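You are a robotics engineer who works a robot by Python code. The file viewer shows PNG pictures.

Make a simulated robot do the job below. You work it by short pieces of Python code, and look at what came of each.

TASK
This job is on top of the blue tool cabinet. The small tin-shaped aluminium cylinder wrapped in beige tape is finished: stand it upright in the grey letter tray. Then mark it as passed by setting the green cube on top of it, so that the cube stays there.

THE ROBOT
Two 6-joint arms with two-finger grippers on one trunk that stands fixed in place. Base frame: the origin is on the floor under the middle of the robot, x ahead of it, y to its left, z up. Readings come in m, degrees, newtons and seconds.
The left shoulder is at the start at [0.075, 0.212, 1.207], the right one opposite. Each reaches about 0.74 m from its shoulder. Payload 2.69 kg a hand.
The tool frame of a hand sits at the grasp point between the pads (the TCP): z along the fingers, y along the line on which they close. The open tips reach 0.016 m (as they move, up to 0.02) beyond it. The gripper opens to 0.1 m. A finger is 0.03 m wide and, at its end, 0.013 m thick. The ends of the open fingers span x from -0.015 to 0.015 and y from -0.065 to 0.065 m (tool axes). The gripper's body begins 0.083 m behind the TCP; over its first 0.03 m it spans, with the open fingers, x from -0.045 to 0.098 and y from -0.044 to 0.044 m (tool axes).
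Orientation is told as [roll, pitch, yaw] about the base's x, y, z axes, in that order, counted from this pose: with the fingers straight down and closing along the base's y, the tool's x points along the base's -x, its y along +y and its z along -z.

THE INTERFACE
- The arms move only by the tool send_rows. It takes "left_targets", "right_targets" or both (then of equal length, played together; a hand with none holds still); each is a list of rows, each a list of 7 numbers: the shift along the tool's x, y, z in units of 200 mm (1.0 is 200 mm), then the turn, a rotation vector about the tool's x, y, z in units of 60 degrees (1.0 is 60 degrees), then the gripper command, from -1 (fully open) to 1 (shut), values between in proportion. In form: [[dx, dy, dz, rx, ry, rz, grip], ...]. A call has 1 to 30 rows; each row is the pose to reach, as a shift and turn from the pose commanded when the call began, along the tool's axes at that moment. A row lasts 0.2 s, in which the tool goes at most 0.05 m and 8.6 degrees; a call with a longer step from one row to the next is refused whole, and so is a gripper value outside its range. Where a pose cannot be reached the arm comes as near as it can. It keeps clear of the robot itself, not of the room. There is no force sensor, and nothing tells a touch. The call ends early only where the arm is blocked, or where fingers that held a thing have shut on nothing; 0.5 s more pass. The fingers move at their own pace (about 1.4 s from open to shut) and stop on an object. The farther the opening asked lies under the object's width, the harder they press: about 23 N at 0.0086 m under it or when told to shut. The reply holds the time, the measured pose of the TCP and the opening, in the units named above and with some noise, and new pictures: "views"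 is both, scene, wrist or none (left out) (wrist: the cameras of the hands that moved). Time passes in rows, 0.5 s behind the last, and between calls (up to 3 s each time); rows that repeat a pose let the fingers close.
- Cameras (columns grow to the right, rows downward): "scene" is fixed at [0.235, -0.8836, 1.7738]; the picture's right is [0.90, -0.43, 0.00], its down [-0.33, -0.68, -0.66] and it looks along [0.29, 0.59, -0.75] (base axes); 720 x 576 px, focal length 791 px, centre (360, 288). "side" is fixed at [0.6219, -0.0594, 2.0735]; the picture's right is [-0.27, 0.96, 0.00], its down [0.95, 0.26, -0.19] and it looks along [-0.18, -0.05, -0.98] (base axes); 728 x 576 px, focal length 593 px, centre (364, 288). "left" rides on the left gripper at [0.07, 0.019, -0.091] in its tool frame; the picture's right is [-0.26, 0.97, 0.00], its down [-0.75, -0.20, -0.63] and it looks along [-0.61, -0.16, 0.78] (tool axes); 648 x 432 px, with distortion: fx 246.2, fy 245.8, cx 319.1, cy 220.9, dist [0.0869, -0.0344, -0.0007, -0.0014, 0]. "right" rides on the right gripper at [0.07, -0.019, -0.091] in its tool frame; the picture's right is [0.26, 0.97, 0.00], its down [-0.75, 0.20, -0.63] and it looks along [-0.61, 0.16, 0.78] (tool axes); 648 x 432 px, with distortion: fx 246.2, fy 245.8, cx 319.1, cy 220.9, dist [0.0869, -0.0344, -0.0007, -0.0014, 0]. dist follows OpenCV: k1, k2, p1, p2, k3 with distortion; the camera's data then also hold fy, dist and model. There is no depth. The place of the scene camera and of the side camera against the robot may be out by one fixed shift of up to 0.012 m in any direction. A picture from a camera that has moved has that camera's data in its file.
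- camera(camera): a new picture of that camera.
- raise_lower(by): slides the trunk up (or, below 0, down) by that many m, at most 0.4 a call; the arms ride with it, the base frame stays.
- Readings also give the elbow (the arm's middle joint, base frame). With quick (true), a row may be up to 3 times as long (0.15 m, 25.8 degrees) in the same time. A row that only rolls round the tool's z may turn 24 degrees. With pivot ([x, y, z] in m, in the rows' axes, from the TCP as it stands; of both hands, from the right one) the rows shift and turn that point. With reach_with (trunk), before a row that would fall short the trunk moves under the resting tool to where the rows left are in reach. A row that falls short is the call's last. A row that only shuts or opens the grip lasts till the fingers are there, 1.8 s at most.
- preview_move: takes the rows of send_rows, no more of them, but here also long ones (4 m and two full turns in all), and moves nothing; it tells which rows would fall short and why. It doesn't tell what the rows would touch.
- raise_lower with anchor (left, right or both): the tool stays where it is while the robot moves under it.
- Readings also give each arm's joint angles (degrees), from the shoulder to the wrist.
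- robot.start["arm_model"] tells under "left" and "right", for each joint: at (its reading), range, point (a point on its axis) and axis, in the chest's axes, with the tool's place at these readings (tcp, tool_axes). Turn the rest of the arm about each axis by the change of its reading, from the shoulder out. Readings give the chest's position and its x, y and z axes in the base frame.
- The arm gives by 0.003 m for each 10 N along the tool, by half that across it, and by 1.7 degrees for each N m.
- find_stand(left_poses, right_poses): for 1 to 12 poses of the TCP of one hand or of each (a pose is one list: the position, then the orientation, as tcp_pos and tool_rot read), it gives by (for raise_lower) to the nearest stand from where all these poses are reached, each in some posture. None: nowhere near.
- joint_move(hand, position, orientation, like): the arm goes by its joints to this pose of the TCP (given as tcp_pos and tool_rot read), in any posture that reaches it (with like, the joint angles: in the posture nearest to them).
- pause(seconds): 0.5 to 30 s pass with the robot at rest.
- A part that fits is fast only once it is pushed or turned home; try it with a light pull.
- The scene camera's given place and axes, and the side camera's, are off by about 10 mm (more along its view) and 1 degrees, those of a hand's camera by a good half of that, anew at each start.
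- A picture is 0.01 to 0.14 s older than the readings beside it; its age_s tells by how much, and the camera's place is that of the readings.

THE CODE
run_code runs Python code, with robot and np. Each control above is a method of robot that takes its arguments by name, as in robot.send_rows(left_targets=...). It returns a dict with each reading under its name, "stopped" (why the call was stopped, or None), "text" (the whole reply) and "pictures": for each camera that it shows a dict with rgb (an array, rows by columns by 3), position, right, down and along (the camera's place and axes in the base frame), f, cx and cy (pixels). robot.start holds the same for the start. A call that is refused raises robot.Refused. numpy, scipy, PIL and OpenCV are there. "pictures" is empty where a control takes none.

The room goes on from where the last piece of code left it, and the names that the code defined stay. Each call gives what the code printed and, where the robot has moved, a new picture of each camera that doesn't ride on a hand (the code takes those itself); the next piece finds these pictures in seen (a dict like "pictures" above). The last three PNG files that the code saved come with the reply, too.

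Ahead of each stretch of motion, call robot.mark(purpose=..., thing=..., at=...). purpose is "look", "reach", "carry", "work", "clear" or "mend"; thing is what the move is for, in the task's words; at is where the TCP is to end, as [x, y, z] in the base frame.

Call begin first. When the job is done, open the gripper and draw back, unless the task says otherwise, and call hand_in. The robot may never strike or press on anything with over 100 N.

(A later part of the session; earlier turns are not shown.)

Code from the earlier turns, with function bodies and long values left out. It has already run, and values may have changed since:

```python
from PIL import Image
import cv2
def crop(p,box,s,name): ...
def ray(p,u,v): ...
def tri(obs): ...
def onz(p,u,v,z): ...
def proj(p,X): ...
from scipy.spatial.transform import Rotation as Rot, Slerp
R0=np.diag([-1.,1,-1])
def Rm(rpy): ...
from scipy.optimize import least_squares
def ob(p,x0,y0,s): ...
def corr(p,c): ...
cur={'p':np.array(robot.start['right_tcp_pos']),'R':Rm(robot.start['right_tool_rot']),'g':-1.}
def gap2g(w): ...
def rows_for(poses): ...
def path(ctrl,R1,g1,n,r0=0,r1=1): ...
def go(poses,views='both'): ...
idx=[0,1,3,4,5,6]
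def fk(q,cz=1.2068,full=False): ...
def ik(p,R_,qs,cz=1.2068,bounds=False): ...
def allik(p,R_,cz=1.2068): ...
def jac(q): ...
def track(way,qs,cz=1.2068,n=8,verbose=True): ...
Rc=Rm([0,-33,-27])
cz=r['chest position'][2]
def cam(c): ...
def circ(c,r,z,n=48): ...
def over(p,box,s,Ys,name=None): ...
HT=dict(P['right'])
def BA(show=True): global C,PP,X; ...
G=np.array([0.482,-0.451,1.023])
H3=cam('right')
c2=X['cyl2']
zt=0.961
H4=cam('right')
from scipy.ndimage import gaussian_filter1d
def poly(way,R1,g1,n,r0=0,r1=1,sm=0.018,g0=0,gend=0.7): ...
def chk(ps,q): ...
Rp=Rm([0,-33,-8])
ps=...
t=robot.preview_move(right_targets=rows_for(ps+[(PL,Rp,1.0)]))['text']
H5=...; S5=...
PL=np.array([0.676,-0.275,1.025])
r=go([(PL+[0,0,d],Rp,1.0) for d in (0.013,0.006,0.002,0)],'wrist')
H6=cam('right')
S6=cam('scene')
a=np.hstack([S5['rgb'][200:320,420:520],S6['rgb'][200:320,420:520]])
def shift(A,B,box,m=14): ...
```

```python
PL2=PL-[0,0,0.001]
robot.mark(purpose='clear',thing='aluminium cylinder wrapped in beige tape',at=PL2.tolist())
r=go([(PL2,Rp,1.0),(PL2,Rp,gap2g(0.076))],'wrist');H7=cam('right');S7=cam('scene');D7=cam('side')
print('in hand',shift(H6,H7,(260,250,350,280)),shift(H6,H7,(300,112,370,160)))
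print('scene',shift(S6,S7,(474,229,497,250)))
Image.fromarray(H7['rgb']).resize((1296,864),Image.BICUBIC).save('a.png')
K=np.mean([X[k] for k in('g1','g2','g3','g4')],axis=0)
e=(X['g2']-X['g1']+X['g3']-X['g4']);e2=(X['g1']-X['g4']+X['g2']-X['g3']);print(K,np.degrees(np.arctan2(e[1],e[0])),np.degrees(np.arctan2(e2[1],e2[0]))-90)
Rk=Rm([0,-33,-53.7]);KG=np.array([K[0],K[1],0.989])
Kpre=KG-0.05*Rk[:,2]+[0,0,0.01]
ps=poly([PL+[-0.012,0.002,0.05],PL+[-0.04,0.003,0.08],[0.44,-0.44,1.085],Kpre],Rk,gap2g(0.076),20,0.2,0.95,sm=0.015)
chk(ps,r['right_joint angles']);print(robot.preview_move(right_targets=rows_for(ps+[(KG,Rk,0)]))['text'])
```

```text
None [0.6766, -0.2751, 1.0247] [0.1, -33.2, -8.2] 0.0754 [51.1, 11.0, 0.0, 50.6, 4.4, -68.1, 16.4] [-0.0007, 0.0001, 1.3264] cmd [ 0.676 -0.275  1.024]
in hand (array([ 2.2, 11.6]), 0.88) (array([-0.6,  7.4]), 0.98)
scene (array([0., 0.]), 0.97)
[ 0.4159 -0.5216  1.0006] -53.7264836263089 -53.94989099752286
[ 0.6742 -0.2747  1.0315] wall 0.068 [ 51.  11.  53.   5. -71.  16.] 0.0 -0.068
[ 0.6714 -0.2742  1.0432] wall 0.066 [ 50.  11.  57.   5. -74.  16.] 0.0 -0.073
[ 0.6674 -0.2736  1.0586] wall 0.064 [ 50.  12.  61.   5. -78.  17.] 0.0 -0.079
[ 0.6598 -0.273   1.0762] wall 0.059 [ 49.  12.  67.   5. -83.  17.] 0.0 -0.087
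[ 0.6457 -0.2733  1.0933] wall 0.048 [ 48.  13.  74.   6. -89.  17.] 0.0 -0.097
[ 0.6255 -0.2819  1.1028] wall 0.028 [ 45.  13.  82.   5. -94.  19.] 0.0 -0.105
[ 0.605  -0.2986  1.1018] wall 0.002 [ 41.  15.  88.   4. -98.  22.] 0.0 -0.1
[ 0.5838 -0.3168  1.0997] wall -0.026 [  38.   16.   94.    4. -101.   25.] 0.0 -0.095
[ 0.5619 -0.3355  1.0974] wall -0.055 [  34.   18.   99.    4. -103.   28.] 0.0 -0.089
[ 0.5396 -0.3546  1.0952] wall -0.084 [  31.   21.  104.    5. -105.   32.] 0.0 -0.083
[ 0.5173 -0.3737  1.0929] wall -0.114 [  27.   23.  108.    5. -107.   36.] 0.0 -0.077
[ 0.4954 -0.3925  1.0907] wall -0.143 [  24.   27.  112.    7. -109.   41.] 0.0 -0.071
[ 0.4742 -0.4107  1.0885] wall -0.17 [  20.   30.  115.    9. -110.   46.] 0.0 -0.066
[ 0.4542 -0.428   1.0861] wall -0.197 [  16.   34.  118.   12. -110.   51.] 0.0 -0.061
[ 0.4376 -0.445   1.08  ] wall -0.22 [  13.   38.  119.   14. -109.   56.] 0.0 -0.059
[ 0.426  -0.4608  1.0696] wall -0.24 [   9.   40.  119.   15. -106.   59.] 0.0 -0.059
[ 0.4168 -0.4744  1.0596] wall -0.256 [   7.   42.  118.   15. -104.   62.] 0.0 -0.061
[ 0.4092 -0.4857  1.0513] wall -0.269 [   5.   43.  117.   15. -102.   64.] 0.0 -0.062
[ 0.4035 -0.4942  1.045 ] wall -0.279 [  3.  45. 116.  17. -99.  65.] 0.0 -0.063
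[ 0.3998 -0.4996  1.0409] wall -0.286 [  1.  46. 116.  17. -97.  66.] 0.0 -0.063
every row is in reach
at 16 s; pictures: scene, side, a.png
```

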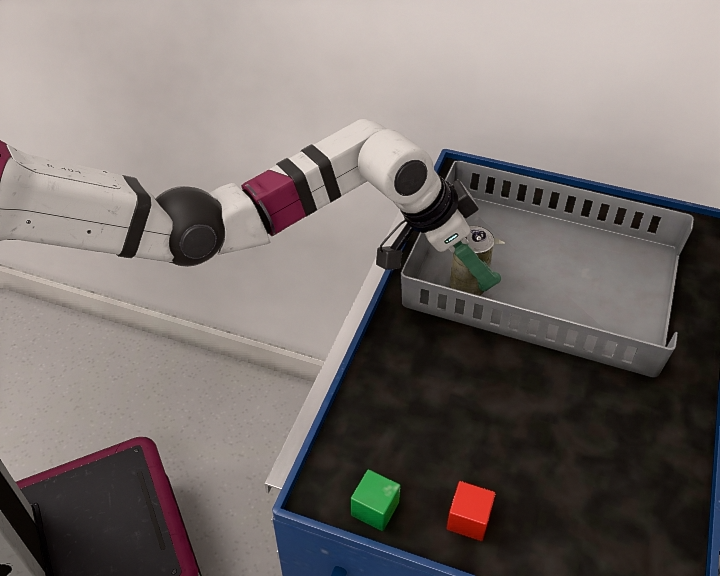

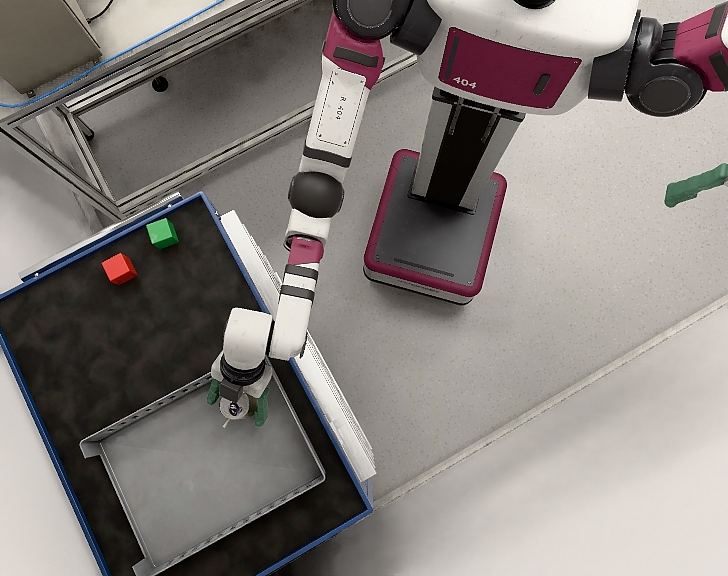

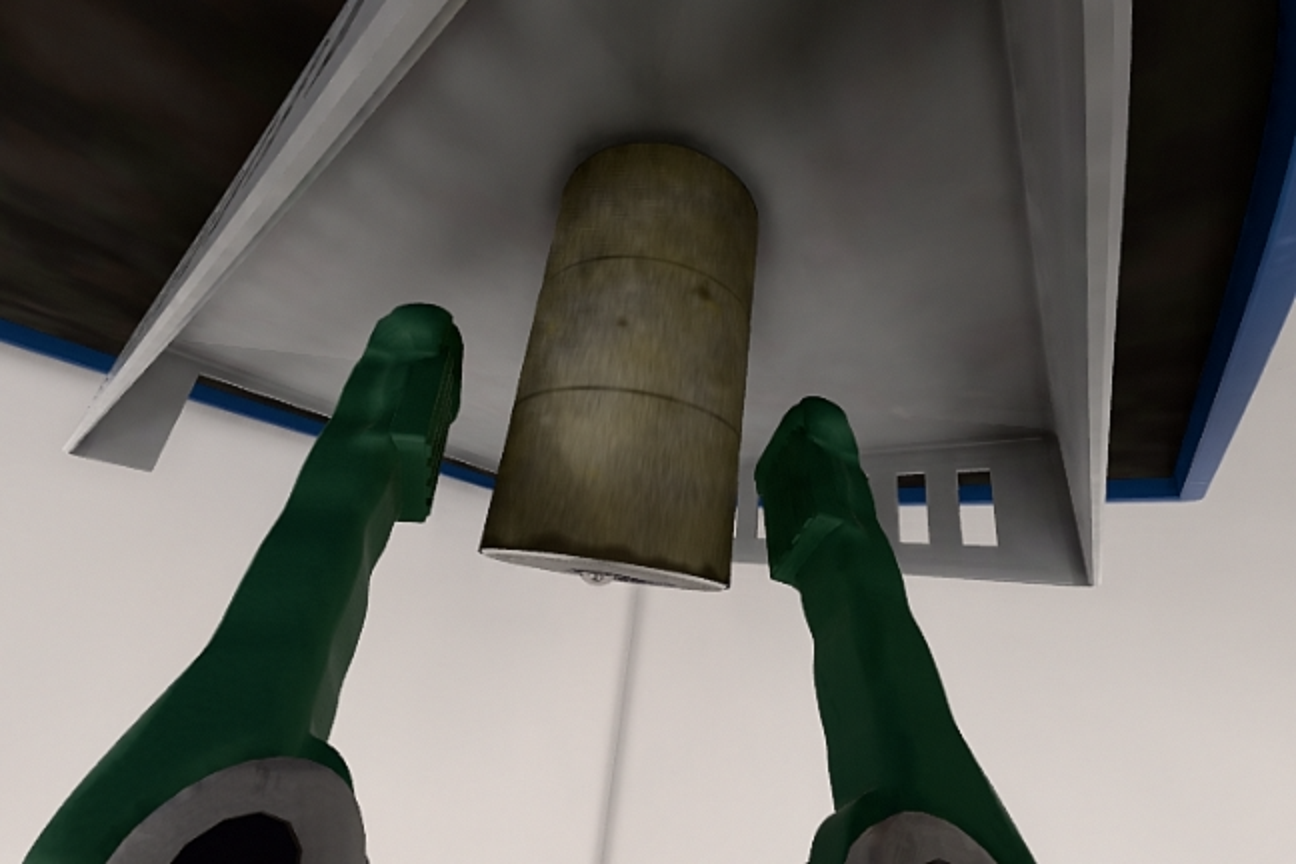

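```python
robot.mark(purpose='reach',thing='green cube',at=KG.tolist())
r=go(ps,'wrist');H8=cam('right');S8=cam('scene');D8=cam('side')
cube=np.array([X[k] for k in('g1','g2','g3','g4','g1b','g4b')])
over(H8,(0,0,648,432),2,[cube],'a.png')
CT=np.array([0.676,-0.275,1.0531]);Y=[circ(CT,0.0253,CT[2]),circ(CT,0.0253,0.9665)]
over(S8,(430,210,520,310),8,Y,'b.png');over(D8,(200,375,280,440),10,Y,'c.png');
for u,v in ((350,533),(380,544),(400,551)): print(onz(corr(S8,C),u,v,0.970))
```

```text
None [0.3985, -0.4991, 1.0409] [0.3, -33.0, -54.0] 0.0754 [1.1, 45.7, 0.0, 116.0, 17.4, -96.9, 66.3] [-0.0006, -0.0002, 1.3264] cmd [ 0.3998 -0.4996  1.0409]
[ 0.3773 -0.5403  0.97  ]
[ 0.4009 -0.5649  0.97  ]
[ 0.4165 -0.5806  0.97  ]
at 20 s; pictures: scene, side, a.png, b.png, c.png
```

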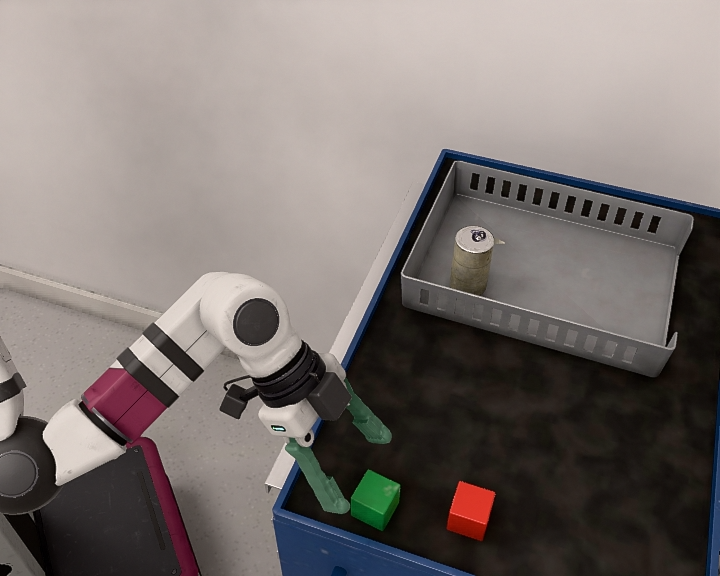

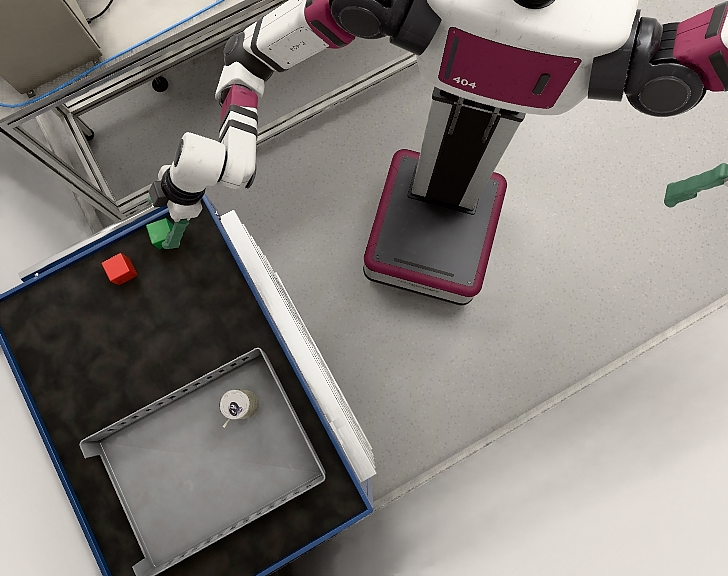

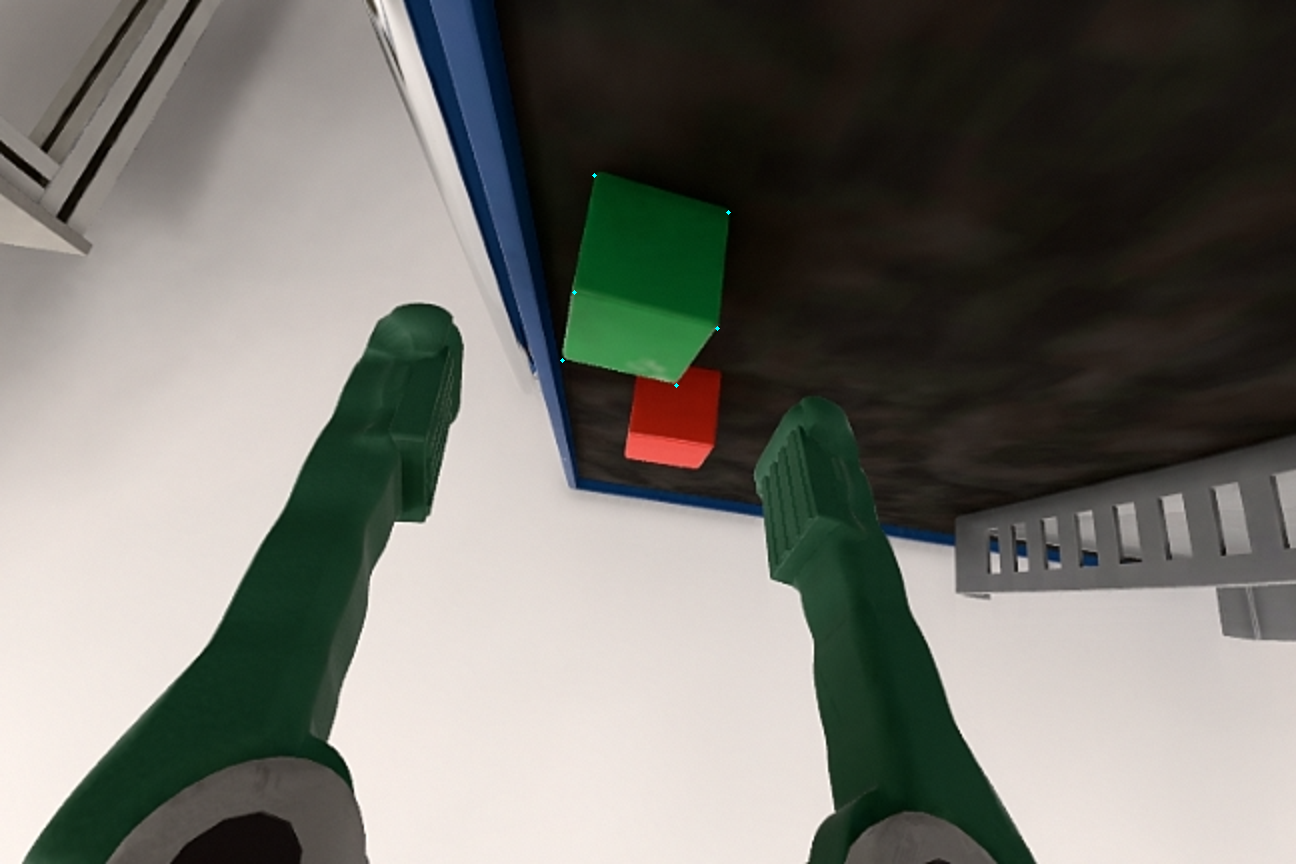

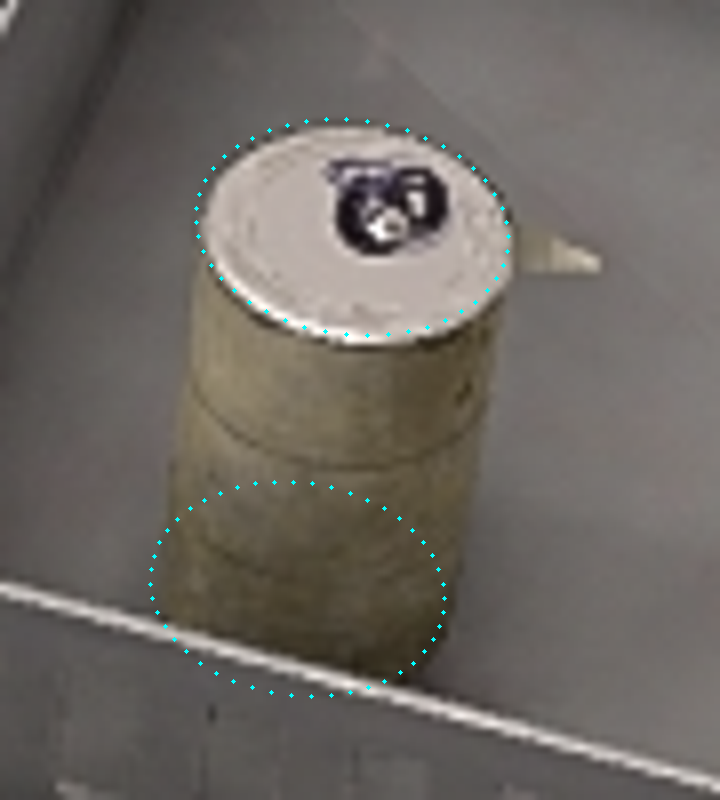

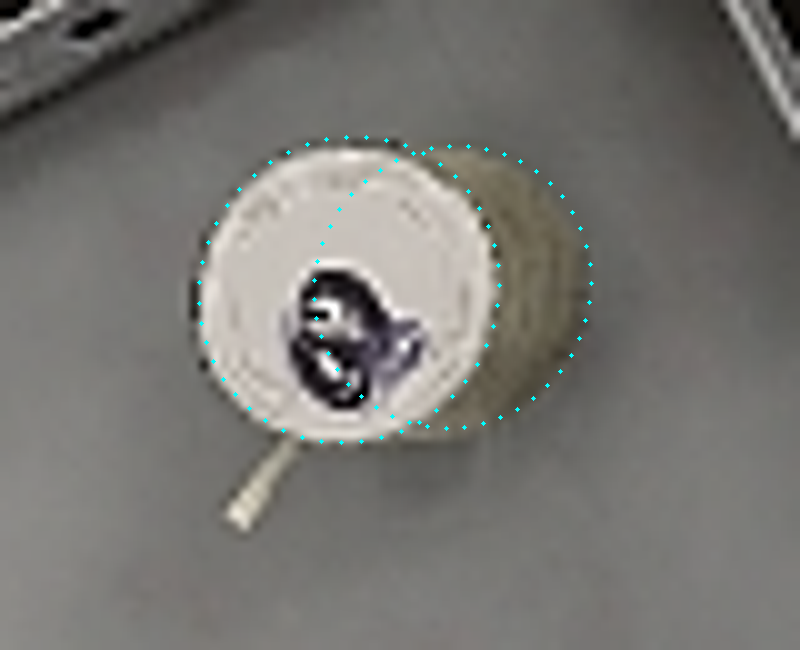

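```python
KG=np.array([K[0],K[1],0.994])
ps=path([KG-0.02*Rk[:,2]+[0,0,0.008],KG],Rk,gap2g(0.052),7)
ps=[(p,R_,gap2g(0.052)) for p,R_,g in ps]
robot.mark(purpose='reach',thing='green cube',at=KG.tolist())
r=go(ps,'wrist');H9=r['pictures']['right']
m=(H9['rgb'][...,1].astype(int)-H9['rgb'][...,0]>35)
u=proj(corr(H9,C),np.array([(X['g1']+X['g4']+X['g1b']+X['g4b'])/4]))[0].astype(int)
S9=cam('scene');print(shift(S8,S9,(372,500,402,532)),m[u[1]-8:u[1]+8,u[0]-30:u[0]+30].mean())
if m[u[1]-8:u[1]+8,u[0]-30:u[0]+30].mean()>0.9:
    r=go([(KG,Rk,1.0)],'wrist')
H10=cam('right')
over(H9,(150,100,500,350),3,[cube],'a.png');over(H10,(150,100,500,350),3,[cube],'b.png');
```

```text
None [0.4158, -0.5216, 0.9934] [0.2, -33.1, -54.0] 0.0514 [3.2, 40.9, 0.0, 101.9, 13.0, -85.8, 60.7] [-0.0005, -0.0002, 1.3264] cmd [ 0.4159 -0.5216  0.994 ]
(array([ 4. , -7.2]), 0.93) 1.0
None [0.4158, -0.5216, 0.9932] [0.2, -33.1, -54.0] 0.0399 [3.2, 40.9, 0.0, 101.8, 13.0, -85.7, 60.7] [-0.0007, -0.0001, 1.3264] cmd [ 0.4159 -0.5216  0.994 ]
at 24 s; pictures: scene, side, a.png, b.png
```

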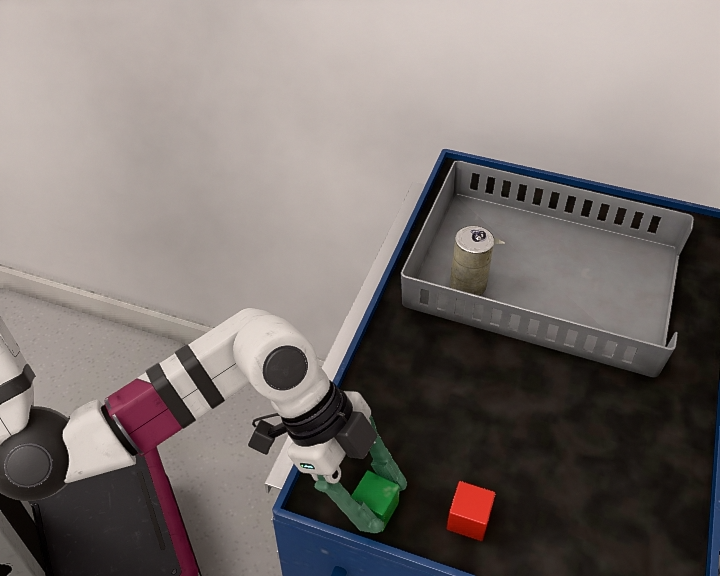

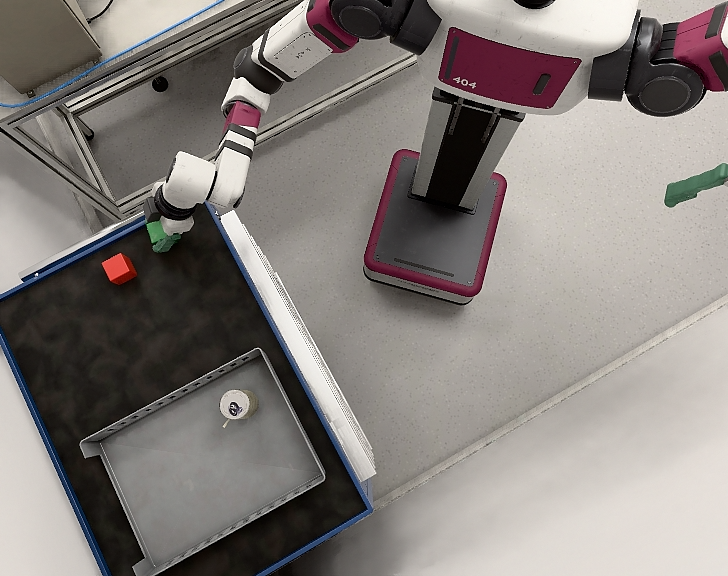

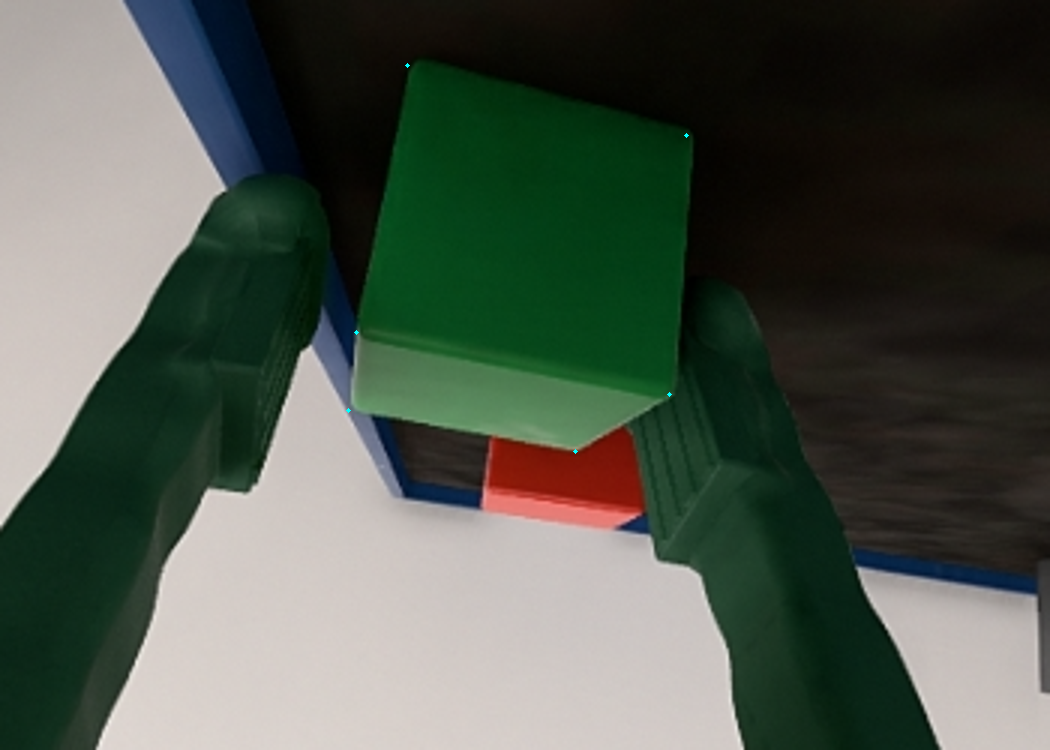

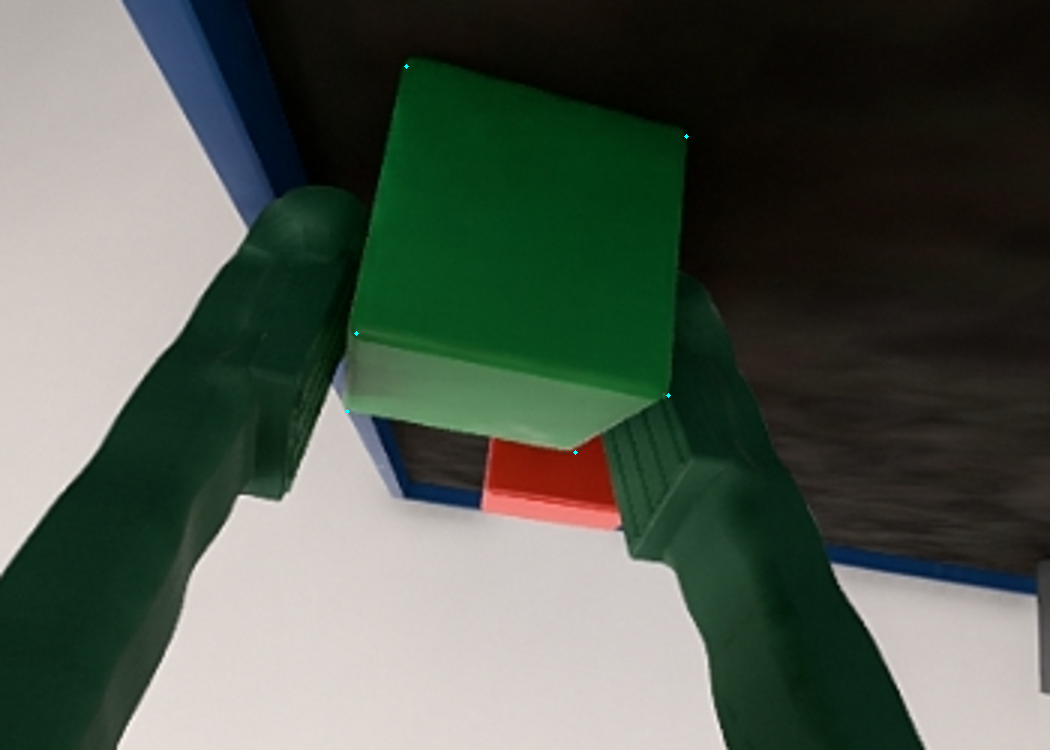

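```python
Rq=Rm([0,-33,-13]);KP=np.array([0.6745,-0.275,1.0865])
ps=poly([KG+[0.003,0.003,0.04],[0.54,-0.40,1.11],[0.635,-0.31,1.135],KP+[0,0,0.045],KP+[0,0,0.018]],Rq,1.0,20,0.08,0.88,sm=0.015)
chk(ps,r['right_joint angles'])
t=robot.preview_move(right_targets=rows_for(ps+[(KP,Rq,1.0)]))['text'];print(t)
if t.startswith('every row'):
    robot.mark(purpose='carry',thing='green cube',at=KP.tolist())
    r=go(ps,'wrist');H11=cam('right');S11=cam('scene');D11=cam('side')
    print('in hand',shift(H10,H11,(262,200,385,255)))
    f=np.array([np.cos(np.radians(-13)),np.sin(np.radians(-13)),0]);l=np.cross([0,0,1],f)
    p=np.array(r['right_tcp_pos'])
    Y=[circ(CT,0.0253,CT[2]),circ(CT,0.0253,0.9665),np.array([p+a*0.02*f+b*0.02*l+[0,0,z] for a in(-1,1) for b in(-1,1) for z in(-0.0322,0.0078)])]
    over(H11,(200,30,440,290),4,Y,'a.png');over(S11,(420,160,540,310),7,Y,'b.png');over(D11,(190,365,280,440),10,Y,'c.png')
```

```text
[ 0.4165 -0.521   1.0016] wall -0.289 [  3.  42. 103.  14. -87.  61.] 0.0 -0.082
[ 0.4177 -0.5198  1.0134] wall -0.287 [  4.  43. 105.  15. -89.  62.] 0.0 -0.079
[ 0.4213 -0.5162  1.0283] wall -0.282 [  5.  44. 107.  17. -92.  62.] 0.0 -0.075
[ 0.4313 -0.5065  1.041 ] wall -0.268 [  7.  44. 108.  17. -94.  60.] 0.0 -0.073
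[ 0.4454 -0.4926  1.0506] wall -0.248 [ 10.  42. 108.  17. -97.  57.] 0.0 -0.073
[ 0.4613 -0.4771  1.0606] wall -0.226 [ 14.  40. 108.  16. -99.  54.] 0.0 -0.074
[ 0.4784 -0.4603  1.0714] wall -0.202 [  18.   37.  107.   14. -101.   50.] 0.0 -0.075
[ 0.4965 -0.4426  1.0827] wall -0.177 [  22.   35.  106.   13. -103.   46.] 0.0 -0.076
[ 0.5152 -0.4243  1.0944] wall -0.15 [  26.   32.  104.   12. -104.   42.] 0.0 -0.079
[ 0.5344 -0.4055  1.1058] wall -0.124 [  30.   30.  102.   11. -105.   38.] 0.0 -0.082
[ 0.5547 -0.3861  1.1137] wall -0.095 [  35.   27.   98.   10. -104.   35.] 0.0 -0.086
[ 0.5751 -0.3667  1.1192] wall -0.067 [  38.   24.   94.    8. -103.   31.] 0.0 -0.091
[ 0.5949 -0.348   1.1244] wall -0.04 [  42.   22.   90.    7. -101.   28.] 0.0 -0.096
[ 0.6137 -0.3302  1.1294] wall -0.014 [ 46.  20.  85.   7. -99.  26.] 0.0 -0.1
[ 0.6312 -0.3137  1.1331] wall 0.01 [ 49.  18.  80.   7. -97.  23.] 0.0 -0.099
[ 0.6475 -0.299   1.1336] wall 0.032 [ 52.  17.  74.   7. -94.  21.] 0.0 -0.093
[ 0.6617 -0.2864  1.1315] wall 0.051 [ 55.  15.  69.   5. -91.  21.] 0.0 -0.086
[ 0.6714 -0.2777  1.1235] wall 0.064 [ 56.  14.  64.   4. -87.  21.] 0.0 -0.079
[ 0.674  -0.2755  1.1121] wall 0.067 [ 56.  13.  62.   4. -85.  22.] 0.0 -0.077
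[ 0.6745 -0.275   1.1045] wall 0.068 [ 55.  13.  61.   3. -84.  22.] 0.0 -0.076
every row is in reach
None [0.6745, -0.275, 1.1049] [0.0, -33.0, -13.2] 0.0399 [55.3, 12.5, 0.0, 61.0, 3.2, -83.7, 21.8] [-0.0003, -0.0002, 1.3264] cmd [ 0.6745 -0.275   1.1045]
in hand (array([-5.8, 14. ]), 0.6)
at 28 s; pictures: scene, side, a.png, b.png, c.png
```

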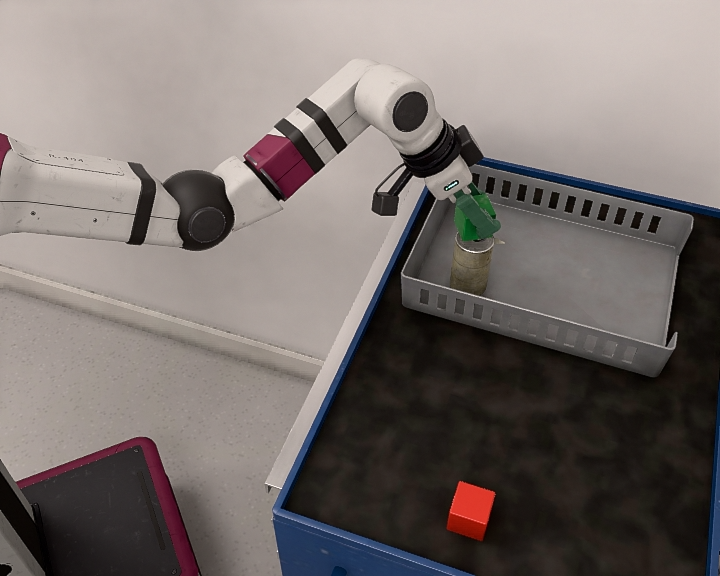

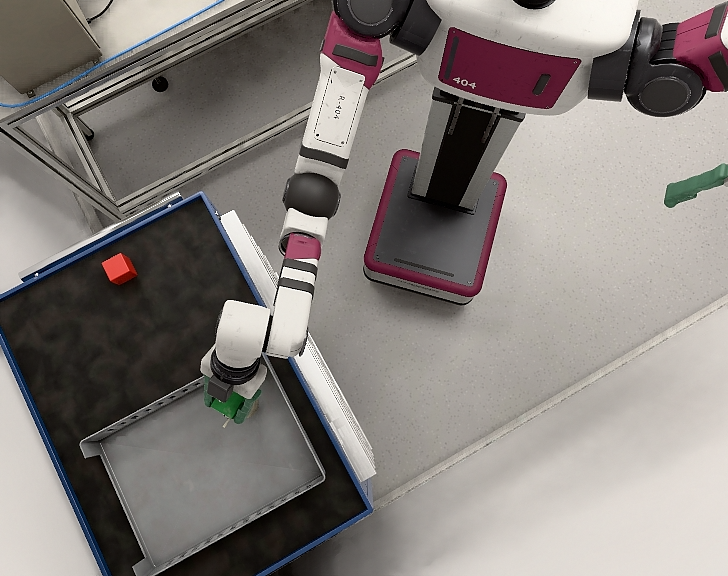

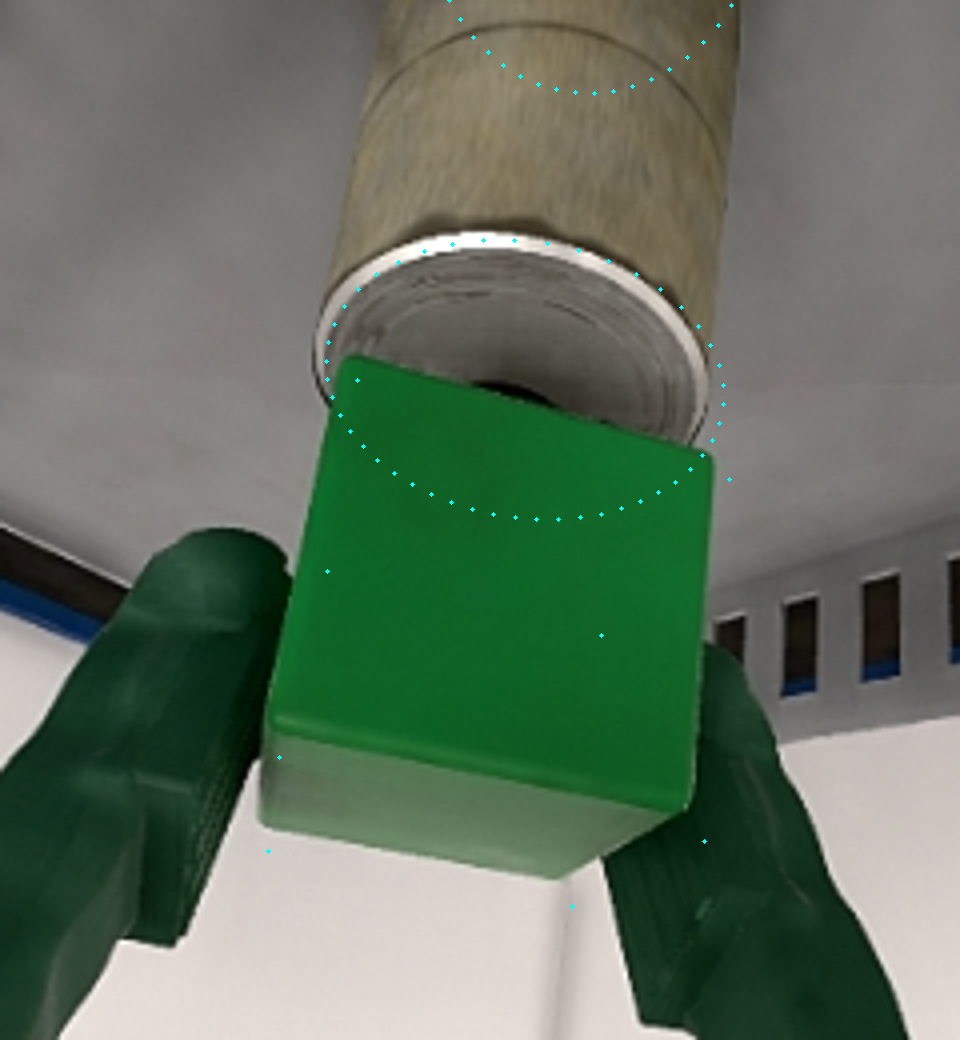

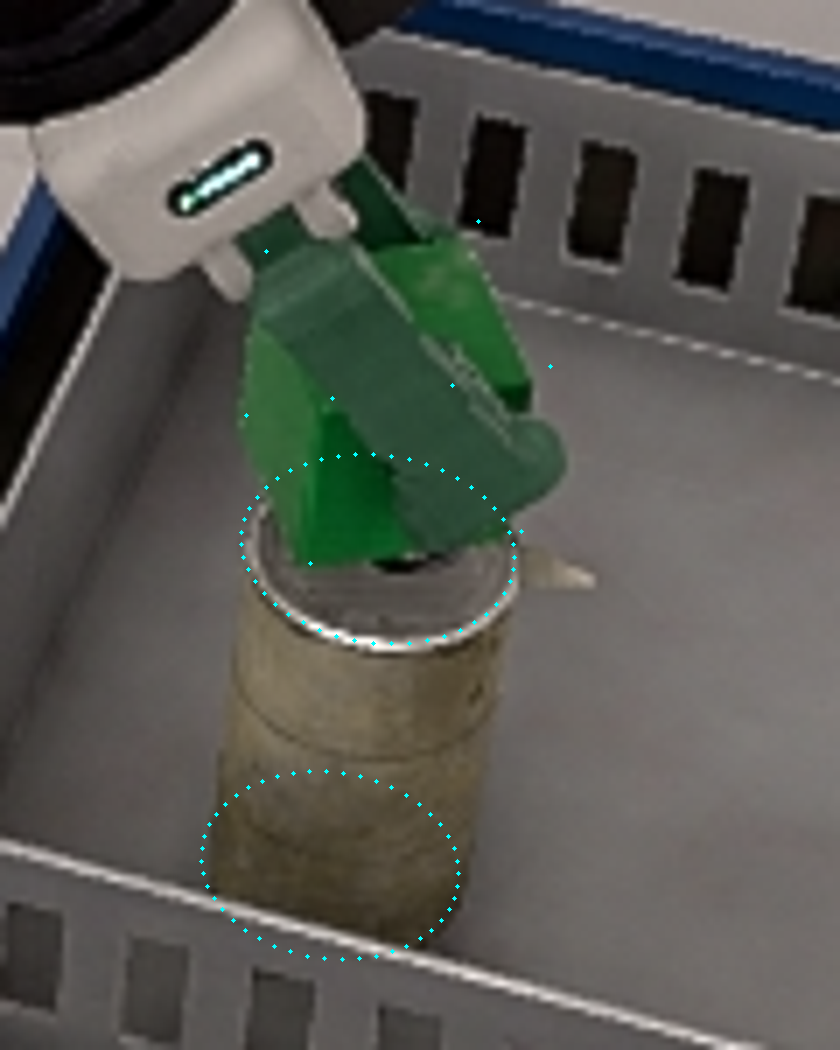

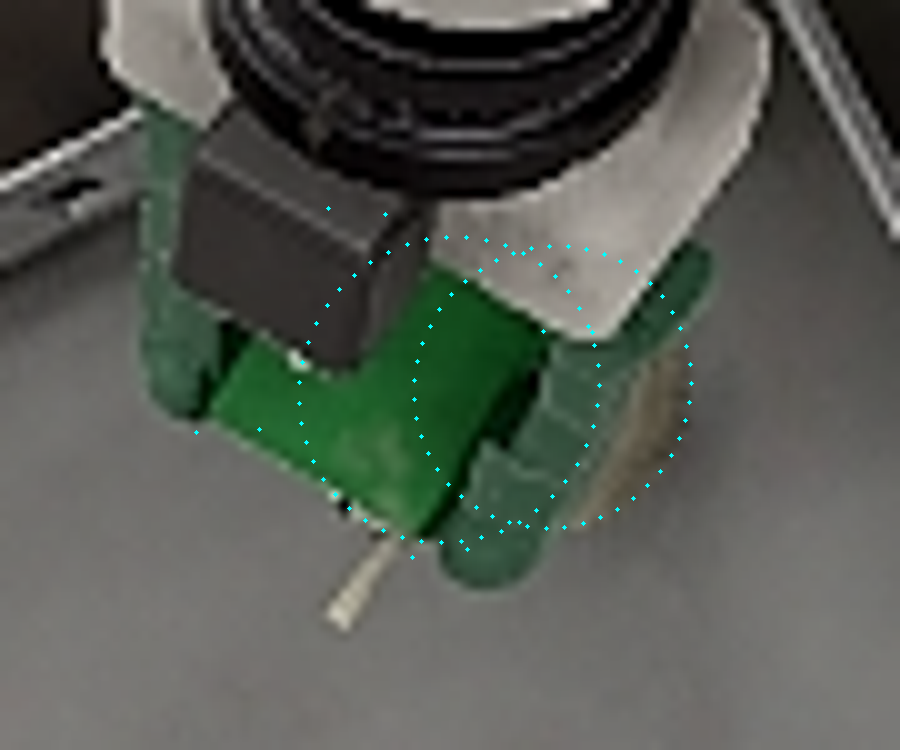

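```python
def tcp_of(p):
    A=np.c_[p['right'],p['down'],p['along']];B=np.c_[HT['right'],HT['down'],HT['along']];R_=A@B.T
    return p['position']-R_@HT['position'],Rot.from_matrix(R_@R0).as_euler('xyz',degrees=True)
for nm,p in (('H4',H4),('H6',H6),('H10',H10),('r',r['pictures']['right']),('H11',H11)): print(nm,*tcp_of(p))
h=ob(corr(H11,C),200,30,4)
rim=[h(313,350),h(335,295),h(390,252),h(480,231),h(570,243),h(650,287),h(700,345),h(711,400),h(697,440),h(325,400)]
def fitc(rim,rad):
    def f(x): return [np.linalg.norm(onz(*o,x[2])[:2]-x[:2])-rad for o in rim]
    s=least_squares(f,CT);return s.x,np.abs(s.fun).max()
print('cyl',fitc(rim,0.0253))
def fz(x): return [np.linalg.norm(onz(*o,1.0525)[:2]-x[:2])-x[2] for o in rim]
print('cyl at z',least_squares(fz,[0.676,-0.275,0.025]).x)
co=[(h(342,352),(-1,-1,-1)),(h(714,453),(-1,1,-1)),(h(267,722),(-1,-1,1)),(h(691,808),(-1,1,1)),(h(260,826),(1,-1,1)),(h(558,880),(1,1,1))]
s=least_squares(lambda x:np.concatenate([proj(o[0],x+0.0196*(a*f+b*l+[0,0,c]))[0]-o[1:] for o,(a,b,c) in co]),[0.674,-0.275,1.09]);print('cube',s.x,s.fun)
s4=ob(corr(S11,C),420,160,7);d4=ob(corr(D11,C),190,365,10)
A=tri([s4(533,380),d4(208,412)]);B=tri([s4(462,238),d4(417,538)]);print(A,B,(A[0]+B[0])/2-0.0196*f)
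print(tri([ob(corr(S8,C),430,210,8)(357,235),ob(corr(D8,C),200,375,10)(346,294)]))
```

```text
H4 [ 0.482  -0.4522  1.0248] [ -0.3364 -33.0854 -26.8136]
H6 [ 0.6766 -0.2765  1.03  ] [  0.0647 -33.2841  -8.1926]
H10 [ 0.4163 -0.5234  0.9952] [  0.329  -32.9389 -53.9925]
r [ 0.6744 -0.2771  1.1047] [  0.17   -33.0291 -13.2503]
H11 [ 0.6744 -0.2771  1.1047] [  0.17   -33.0291 -13.2503]
cyl (array([ 0.6758, -0.2766,  1.0524]), np.float64(0.00023461215374223285))
cyl at z [ 0.6757 -0.2766  0.0253]
cube [ 0.6722 -0.2766  1.0906] [ 0.611   0.0028  0.1332 -0.0831 -0.3774 -0.0447 -0.8218 -0.1398 -0.1851
 -0.0216  0.9451  0.3814]
(array([ 0.6862, -0.2988,  1.1107]), [np.float64(6.934910736490804e-05), np.float64(6.934910736491442e-05)]) (array([ 0.6953, -0.2606,  1.1103]), [np.float64(0.00036810665368384267), np.float64(0.00036810665368389677)]) [ 0.6716 -0.2753  1.1105]
(array([ 0.6769, -0.2757,  1.0512]), [np.float64(0.00010903288538726797), np.float64(0.00010903288538729688)])
at 28 s; pictures: none, as the robot has not moved
```

```python
KP=np.array([0.6773,-0.275,1.087])
robot.mark(purpose='carry',thing='green cube',at=KP.tolist())
r=go([(KP+[dx,0,d],Rq,1.0) for dx,d in ((-0.0015,0.013),(0,0.008),(0,0.004),(0,0.0015),(0,0))],'wrist')
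H12=cam('right');S12=cam('scene');D12=cam('side')
crop(H12,(220,60,420,270),5,'a.png');crop(S12,(420,170,540,310),7,'b.png');print(tcp_of(H12))
```

```text
None [0.6784, -0.2751, 1.0883] [0.1, -33.2, -13.2] 0.0399 [54.8, 12.0, 0.0, 57.9, 2.8, -80.0, 21.8] [-0.0007, 0.0002, 1.3264] cmd [ 0.6773 -0.275   1.087 ]
(array([ 0.6771, -0.278 ,  1.0892]), array([  0.1911, -33.3009, -13.2023]))
at 29 s; pictures: scene, side, a.png, b.png
```

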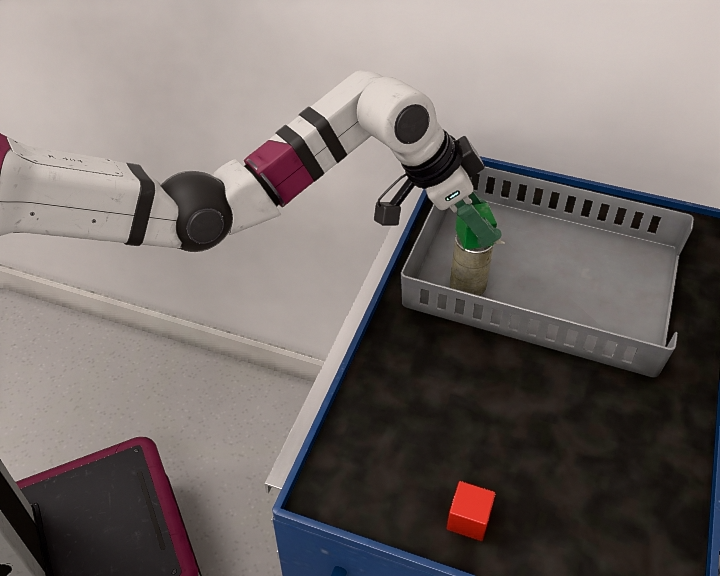

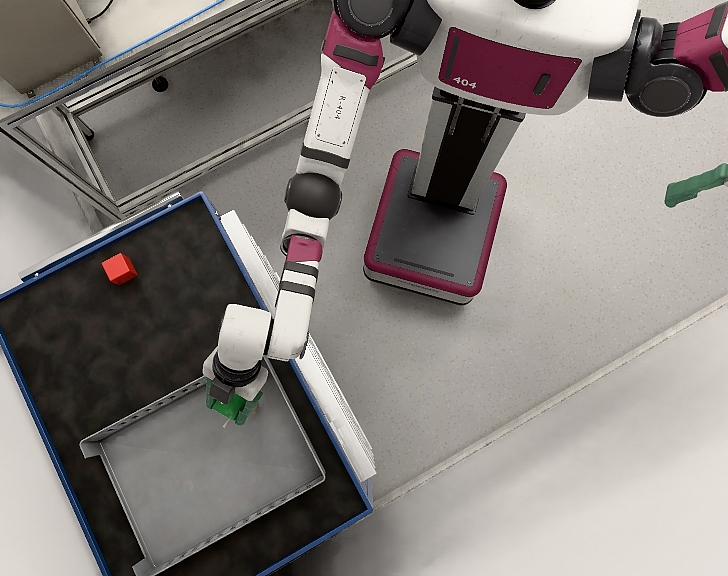

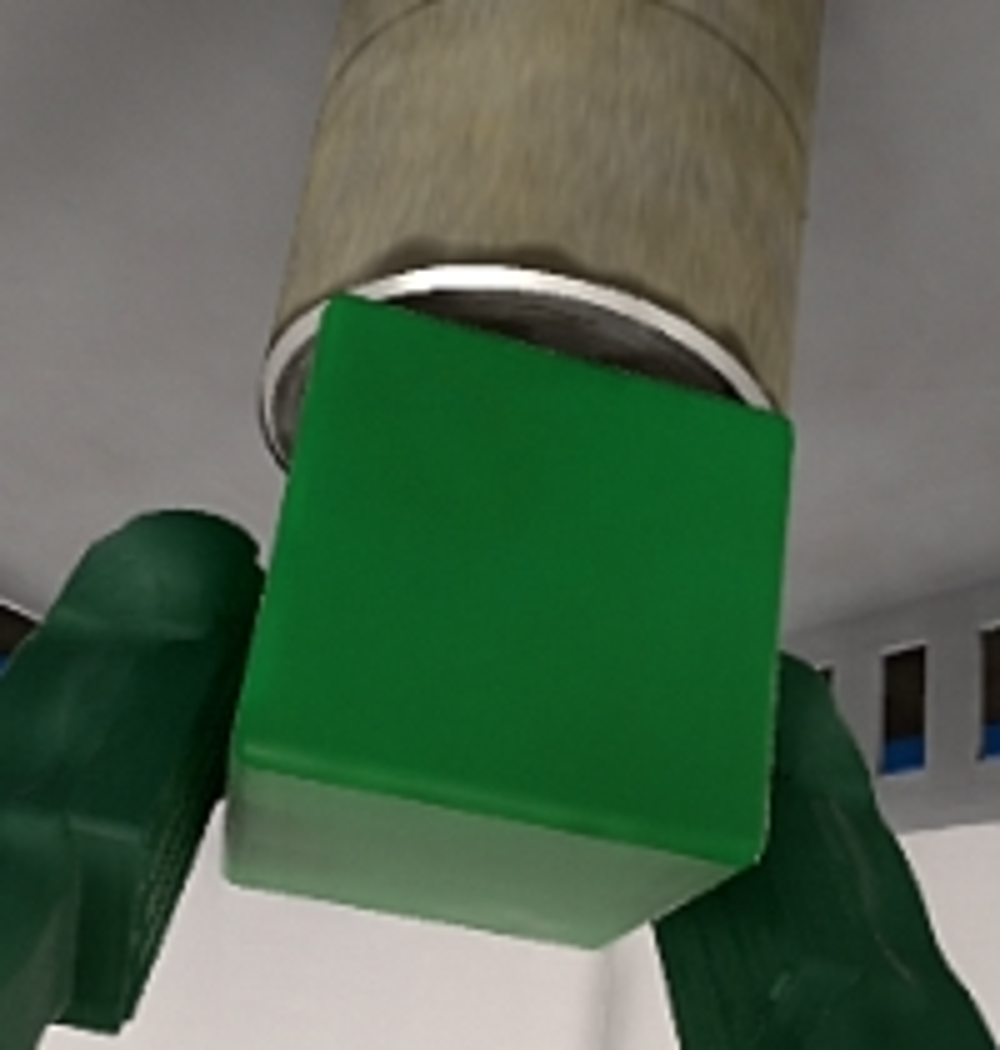

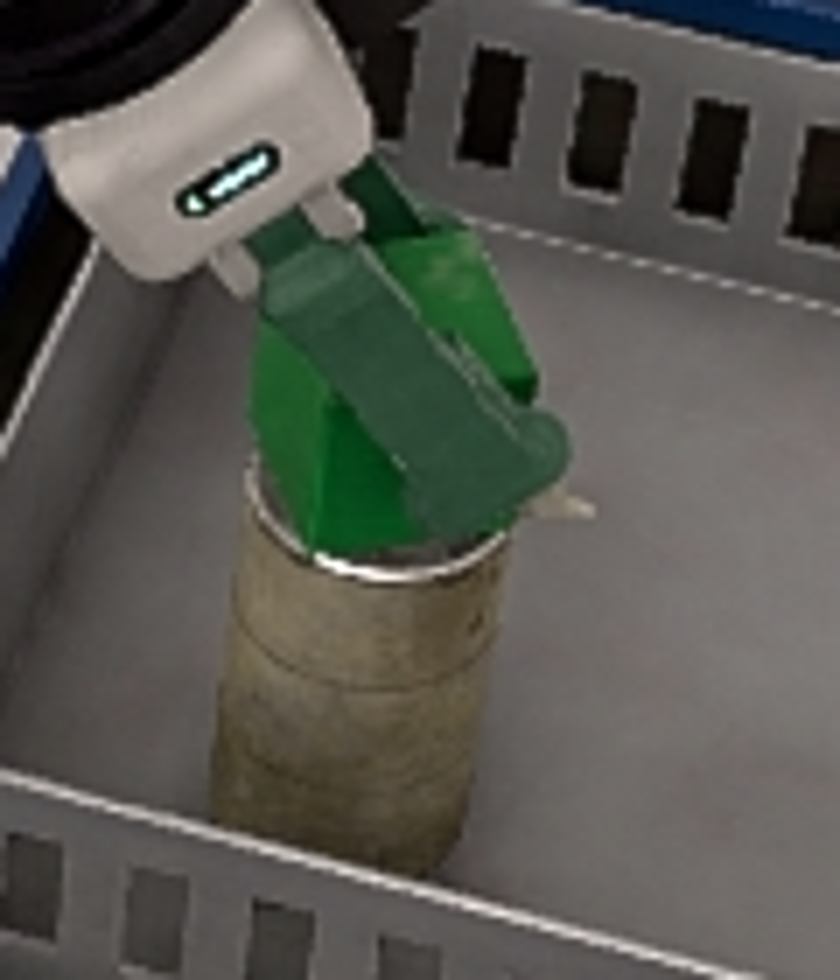

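```python
h=ob(corr(H12,C),220,60,5)
rim=[h(257,400),h(275,345),h(325,303),h(400,272),h(480,262),h(580,276),h(680,316),h(745,365),h(777,408),h(270,448),h(286,472)]
print('cyl',fitc(rim,0.0253))
co=[(h(329,290),(-1,-1,-1)),(h(795,418),(-1,1,-1)),(h(235,752),(-1,-1,1)),(h(764,862),(-1,1,1)),(h(224,883),(1,-1,1)),(h(597,950),(1,1,1))]
s=least_squares(lambda x:np.concatenate([proj(o[0],x+0.0196*(a*f+b*l+[0,0,c]))[0]-o[1:] for o,(a,b,c) in co]),[0.674,-0.275,1.09]);print('cube',s.x,s.fun)
```

```text
cyl (array([ 0.6752, -0.2773,  1.0527]), np.float64(0.00028584340294343646))
cube [ 0.6749 -0.2774  1.0752] [ 0.4702  0.0004 -0.0889 -0.3567 -0.4636  0.4377 -0.7465 -0.1804  0.123
 -0.2255  1.1019  0.2743]
at 29 s; pictures: none, as the robot has not moved
```

```python
KP2=KP-[0,0,0.001]
robot.mark(purpose='clear',thing='green cube',at=KP2.tolist())
r=go([(KP2,Rq,1.0),(KP2,Rq,gap2g(0.044)),(KP2,Rq,gap2g(0.072))],'wrist')
H13=cam('right');S13=cam('scene');D13=cam('side')
crop(H13,(200,60,440,290),4,'a.png');crop(S13,(420,170,540,310),7,'b.png');crop(D13,(190,365,280,440),10,'c.png')
```

```text
None [0.6787, -0.2754, 1.0856] [0.1, -33.2, -13.2] 0.0715 [54.8, 12.0, 0.0, 57.4, 2.7, -79.5, 21.8] [-0.0003, -0.0001, 1.3264] cmd [ 0.6773 -0.275   1.086 ]
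at 31 s; pictures: scene, side, a.png, b.png, c.png
```

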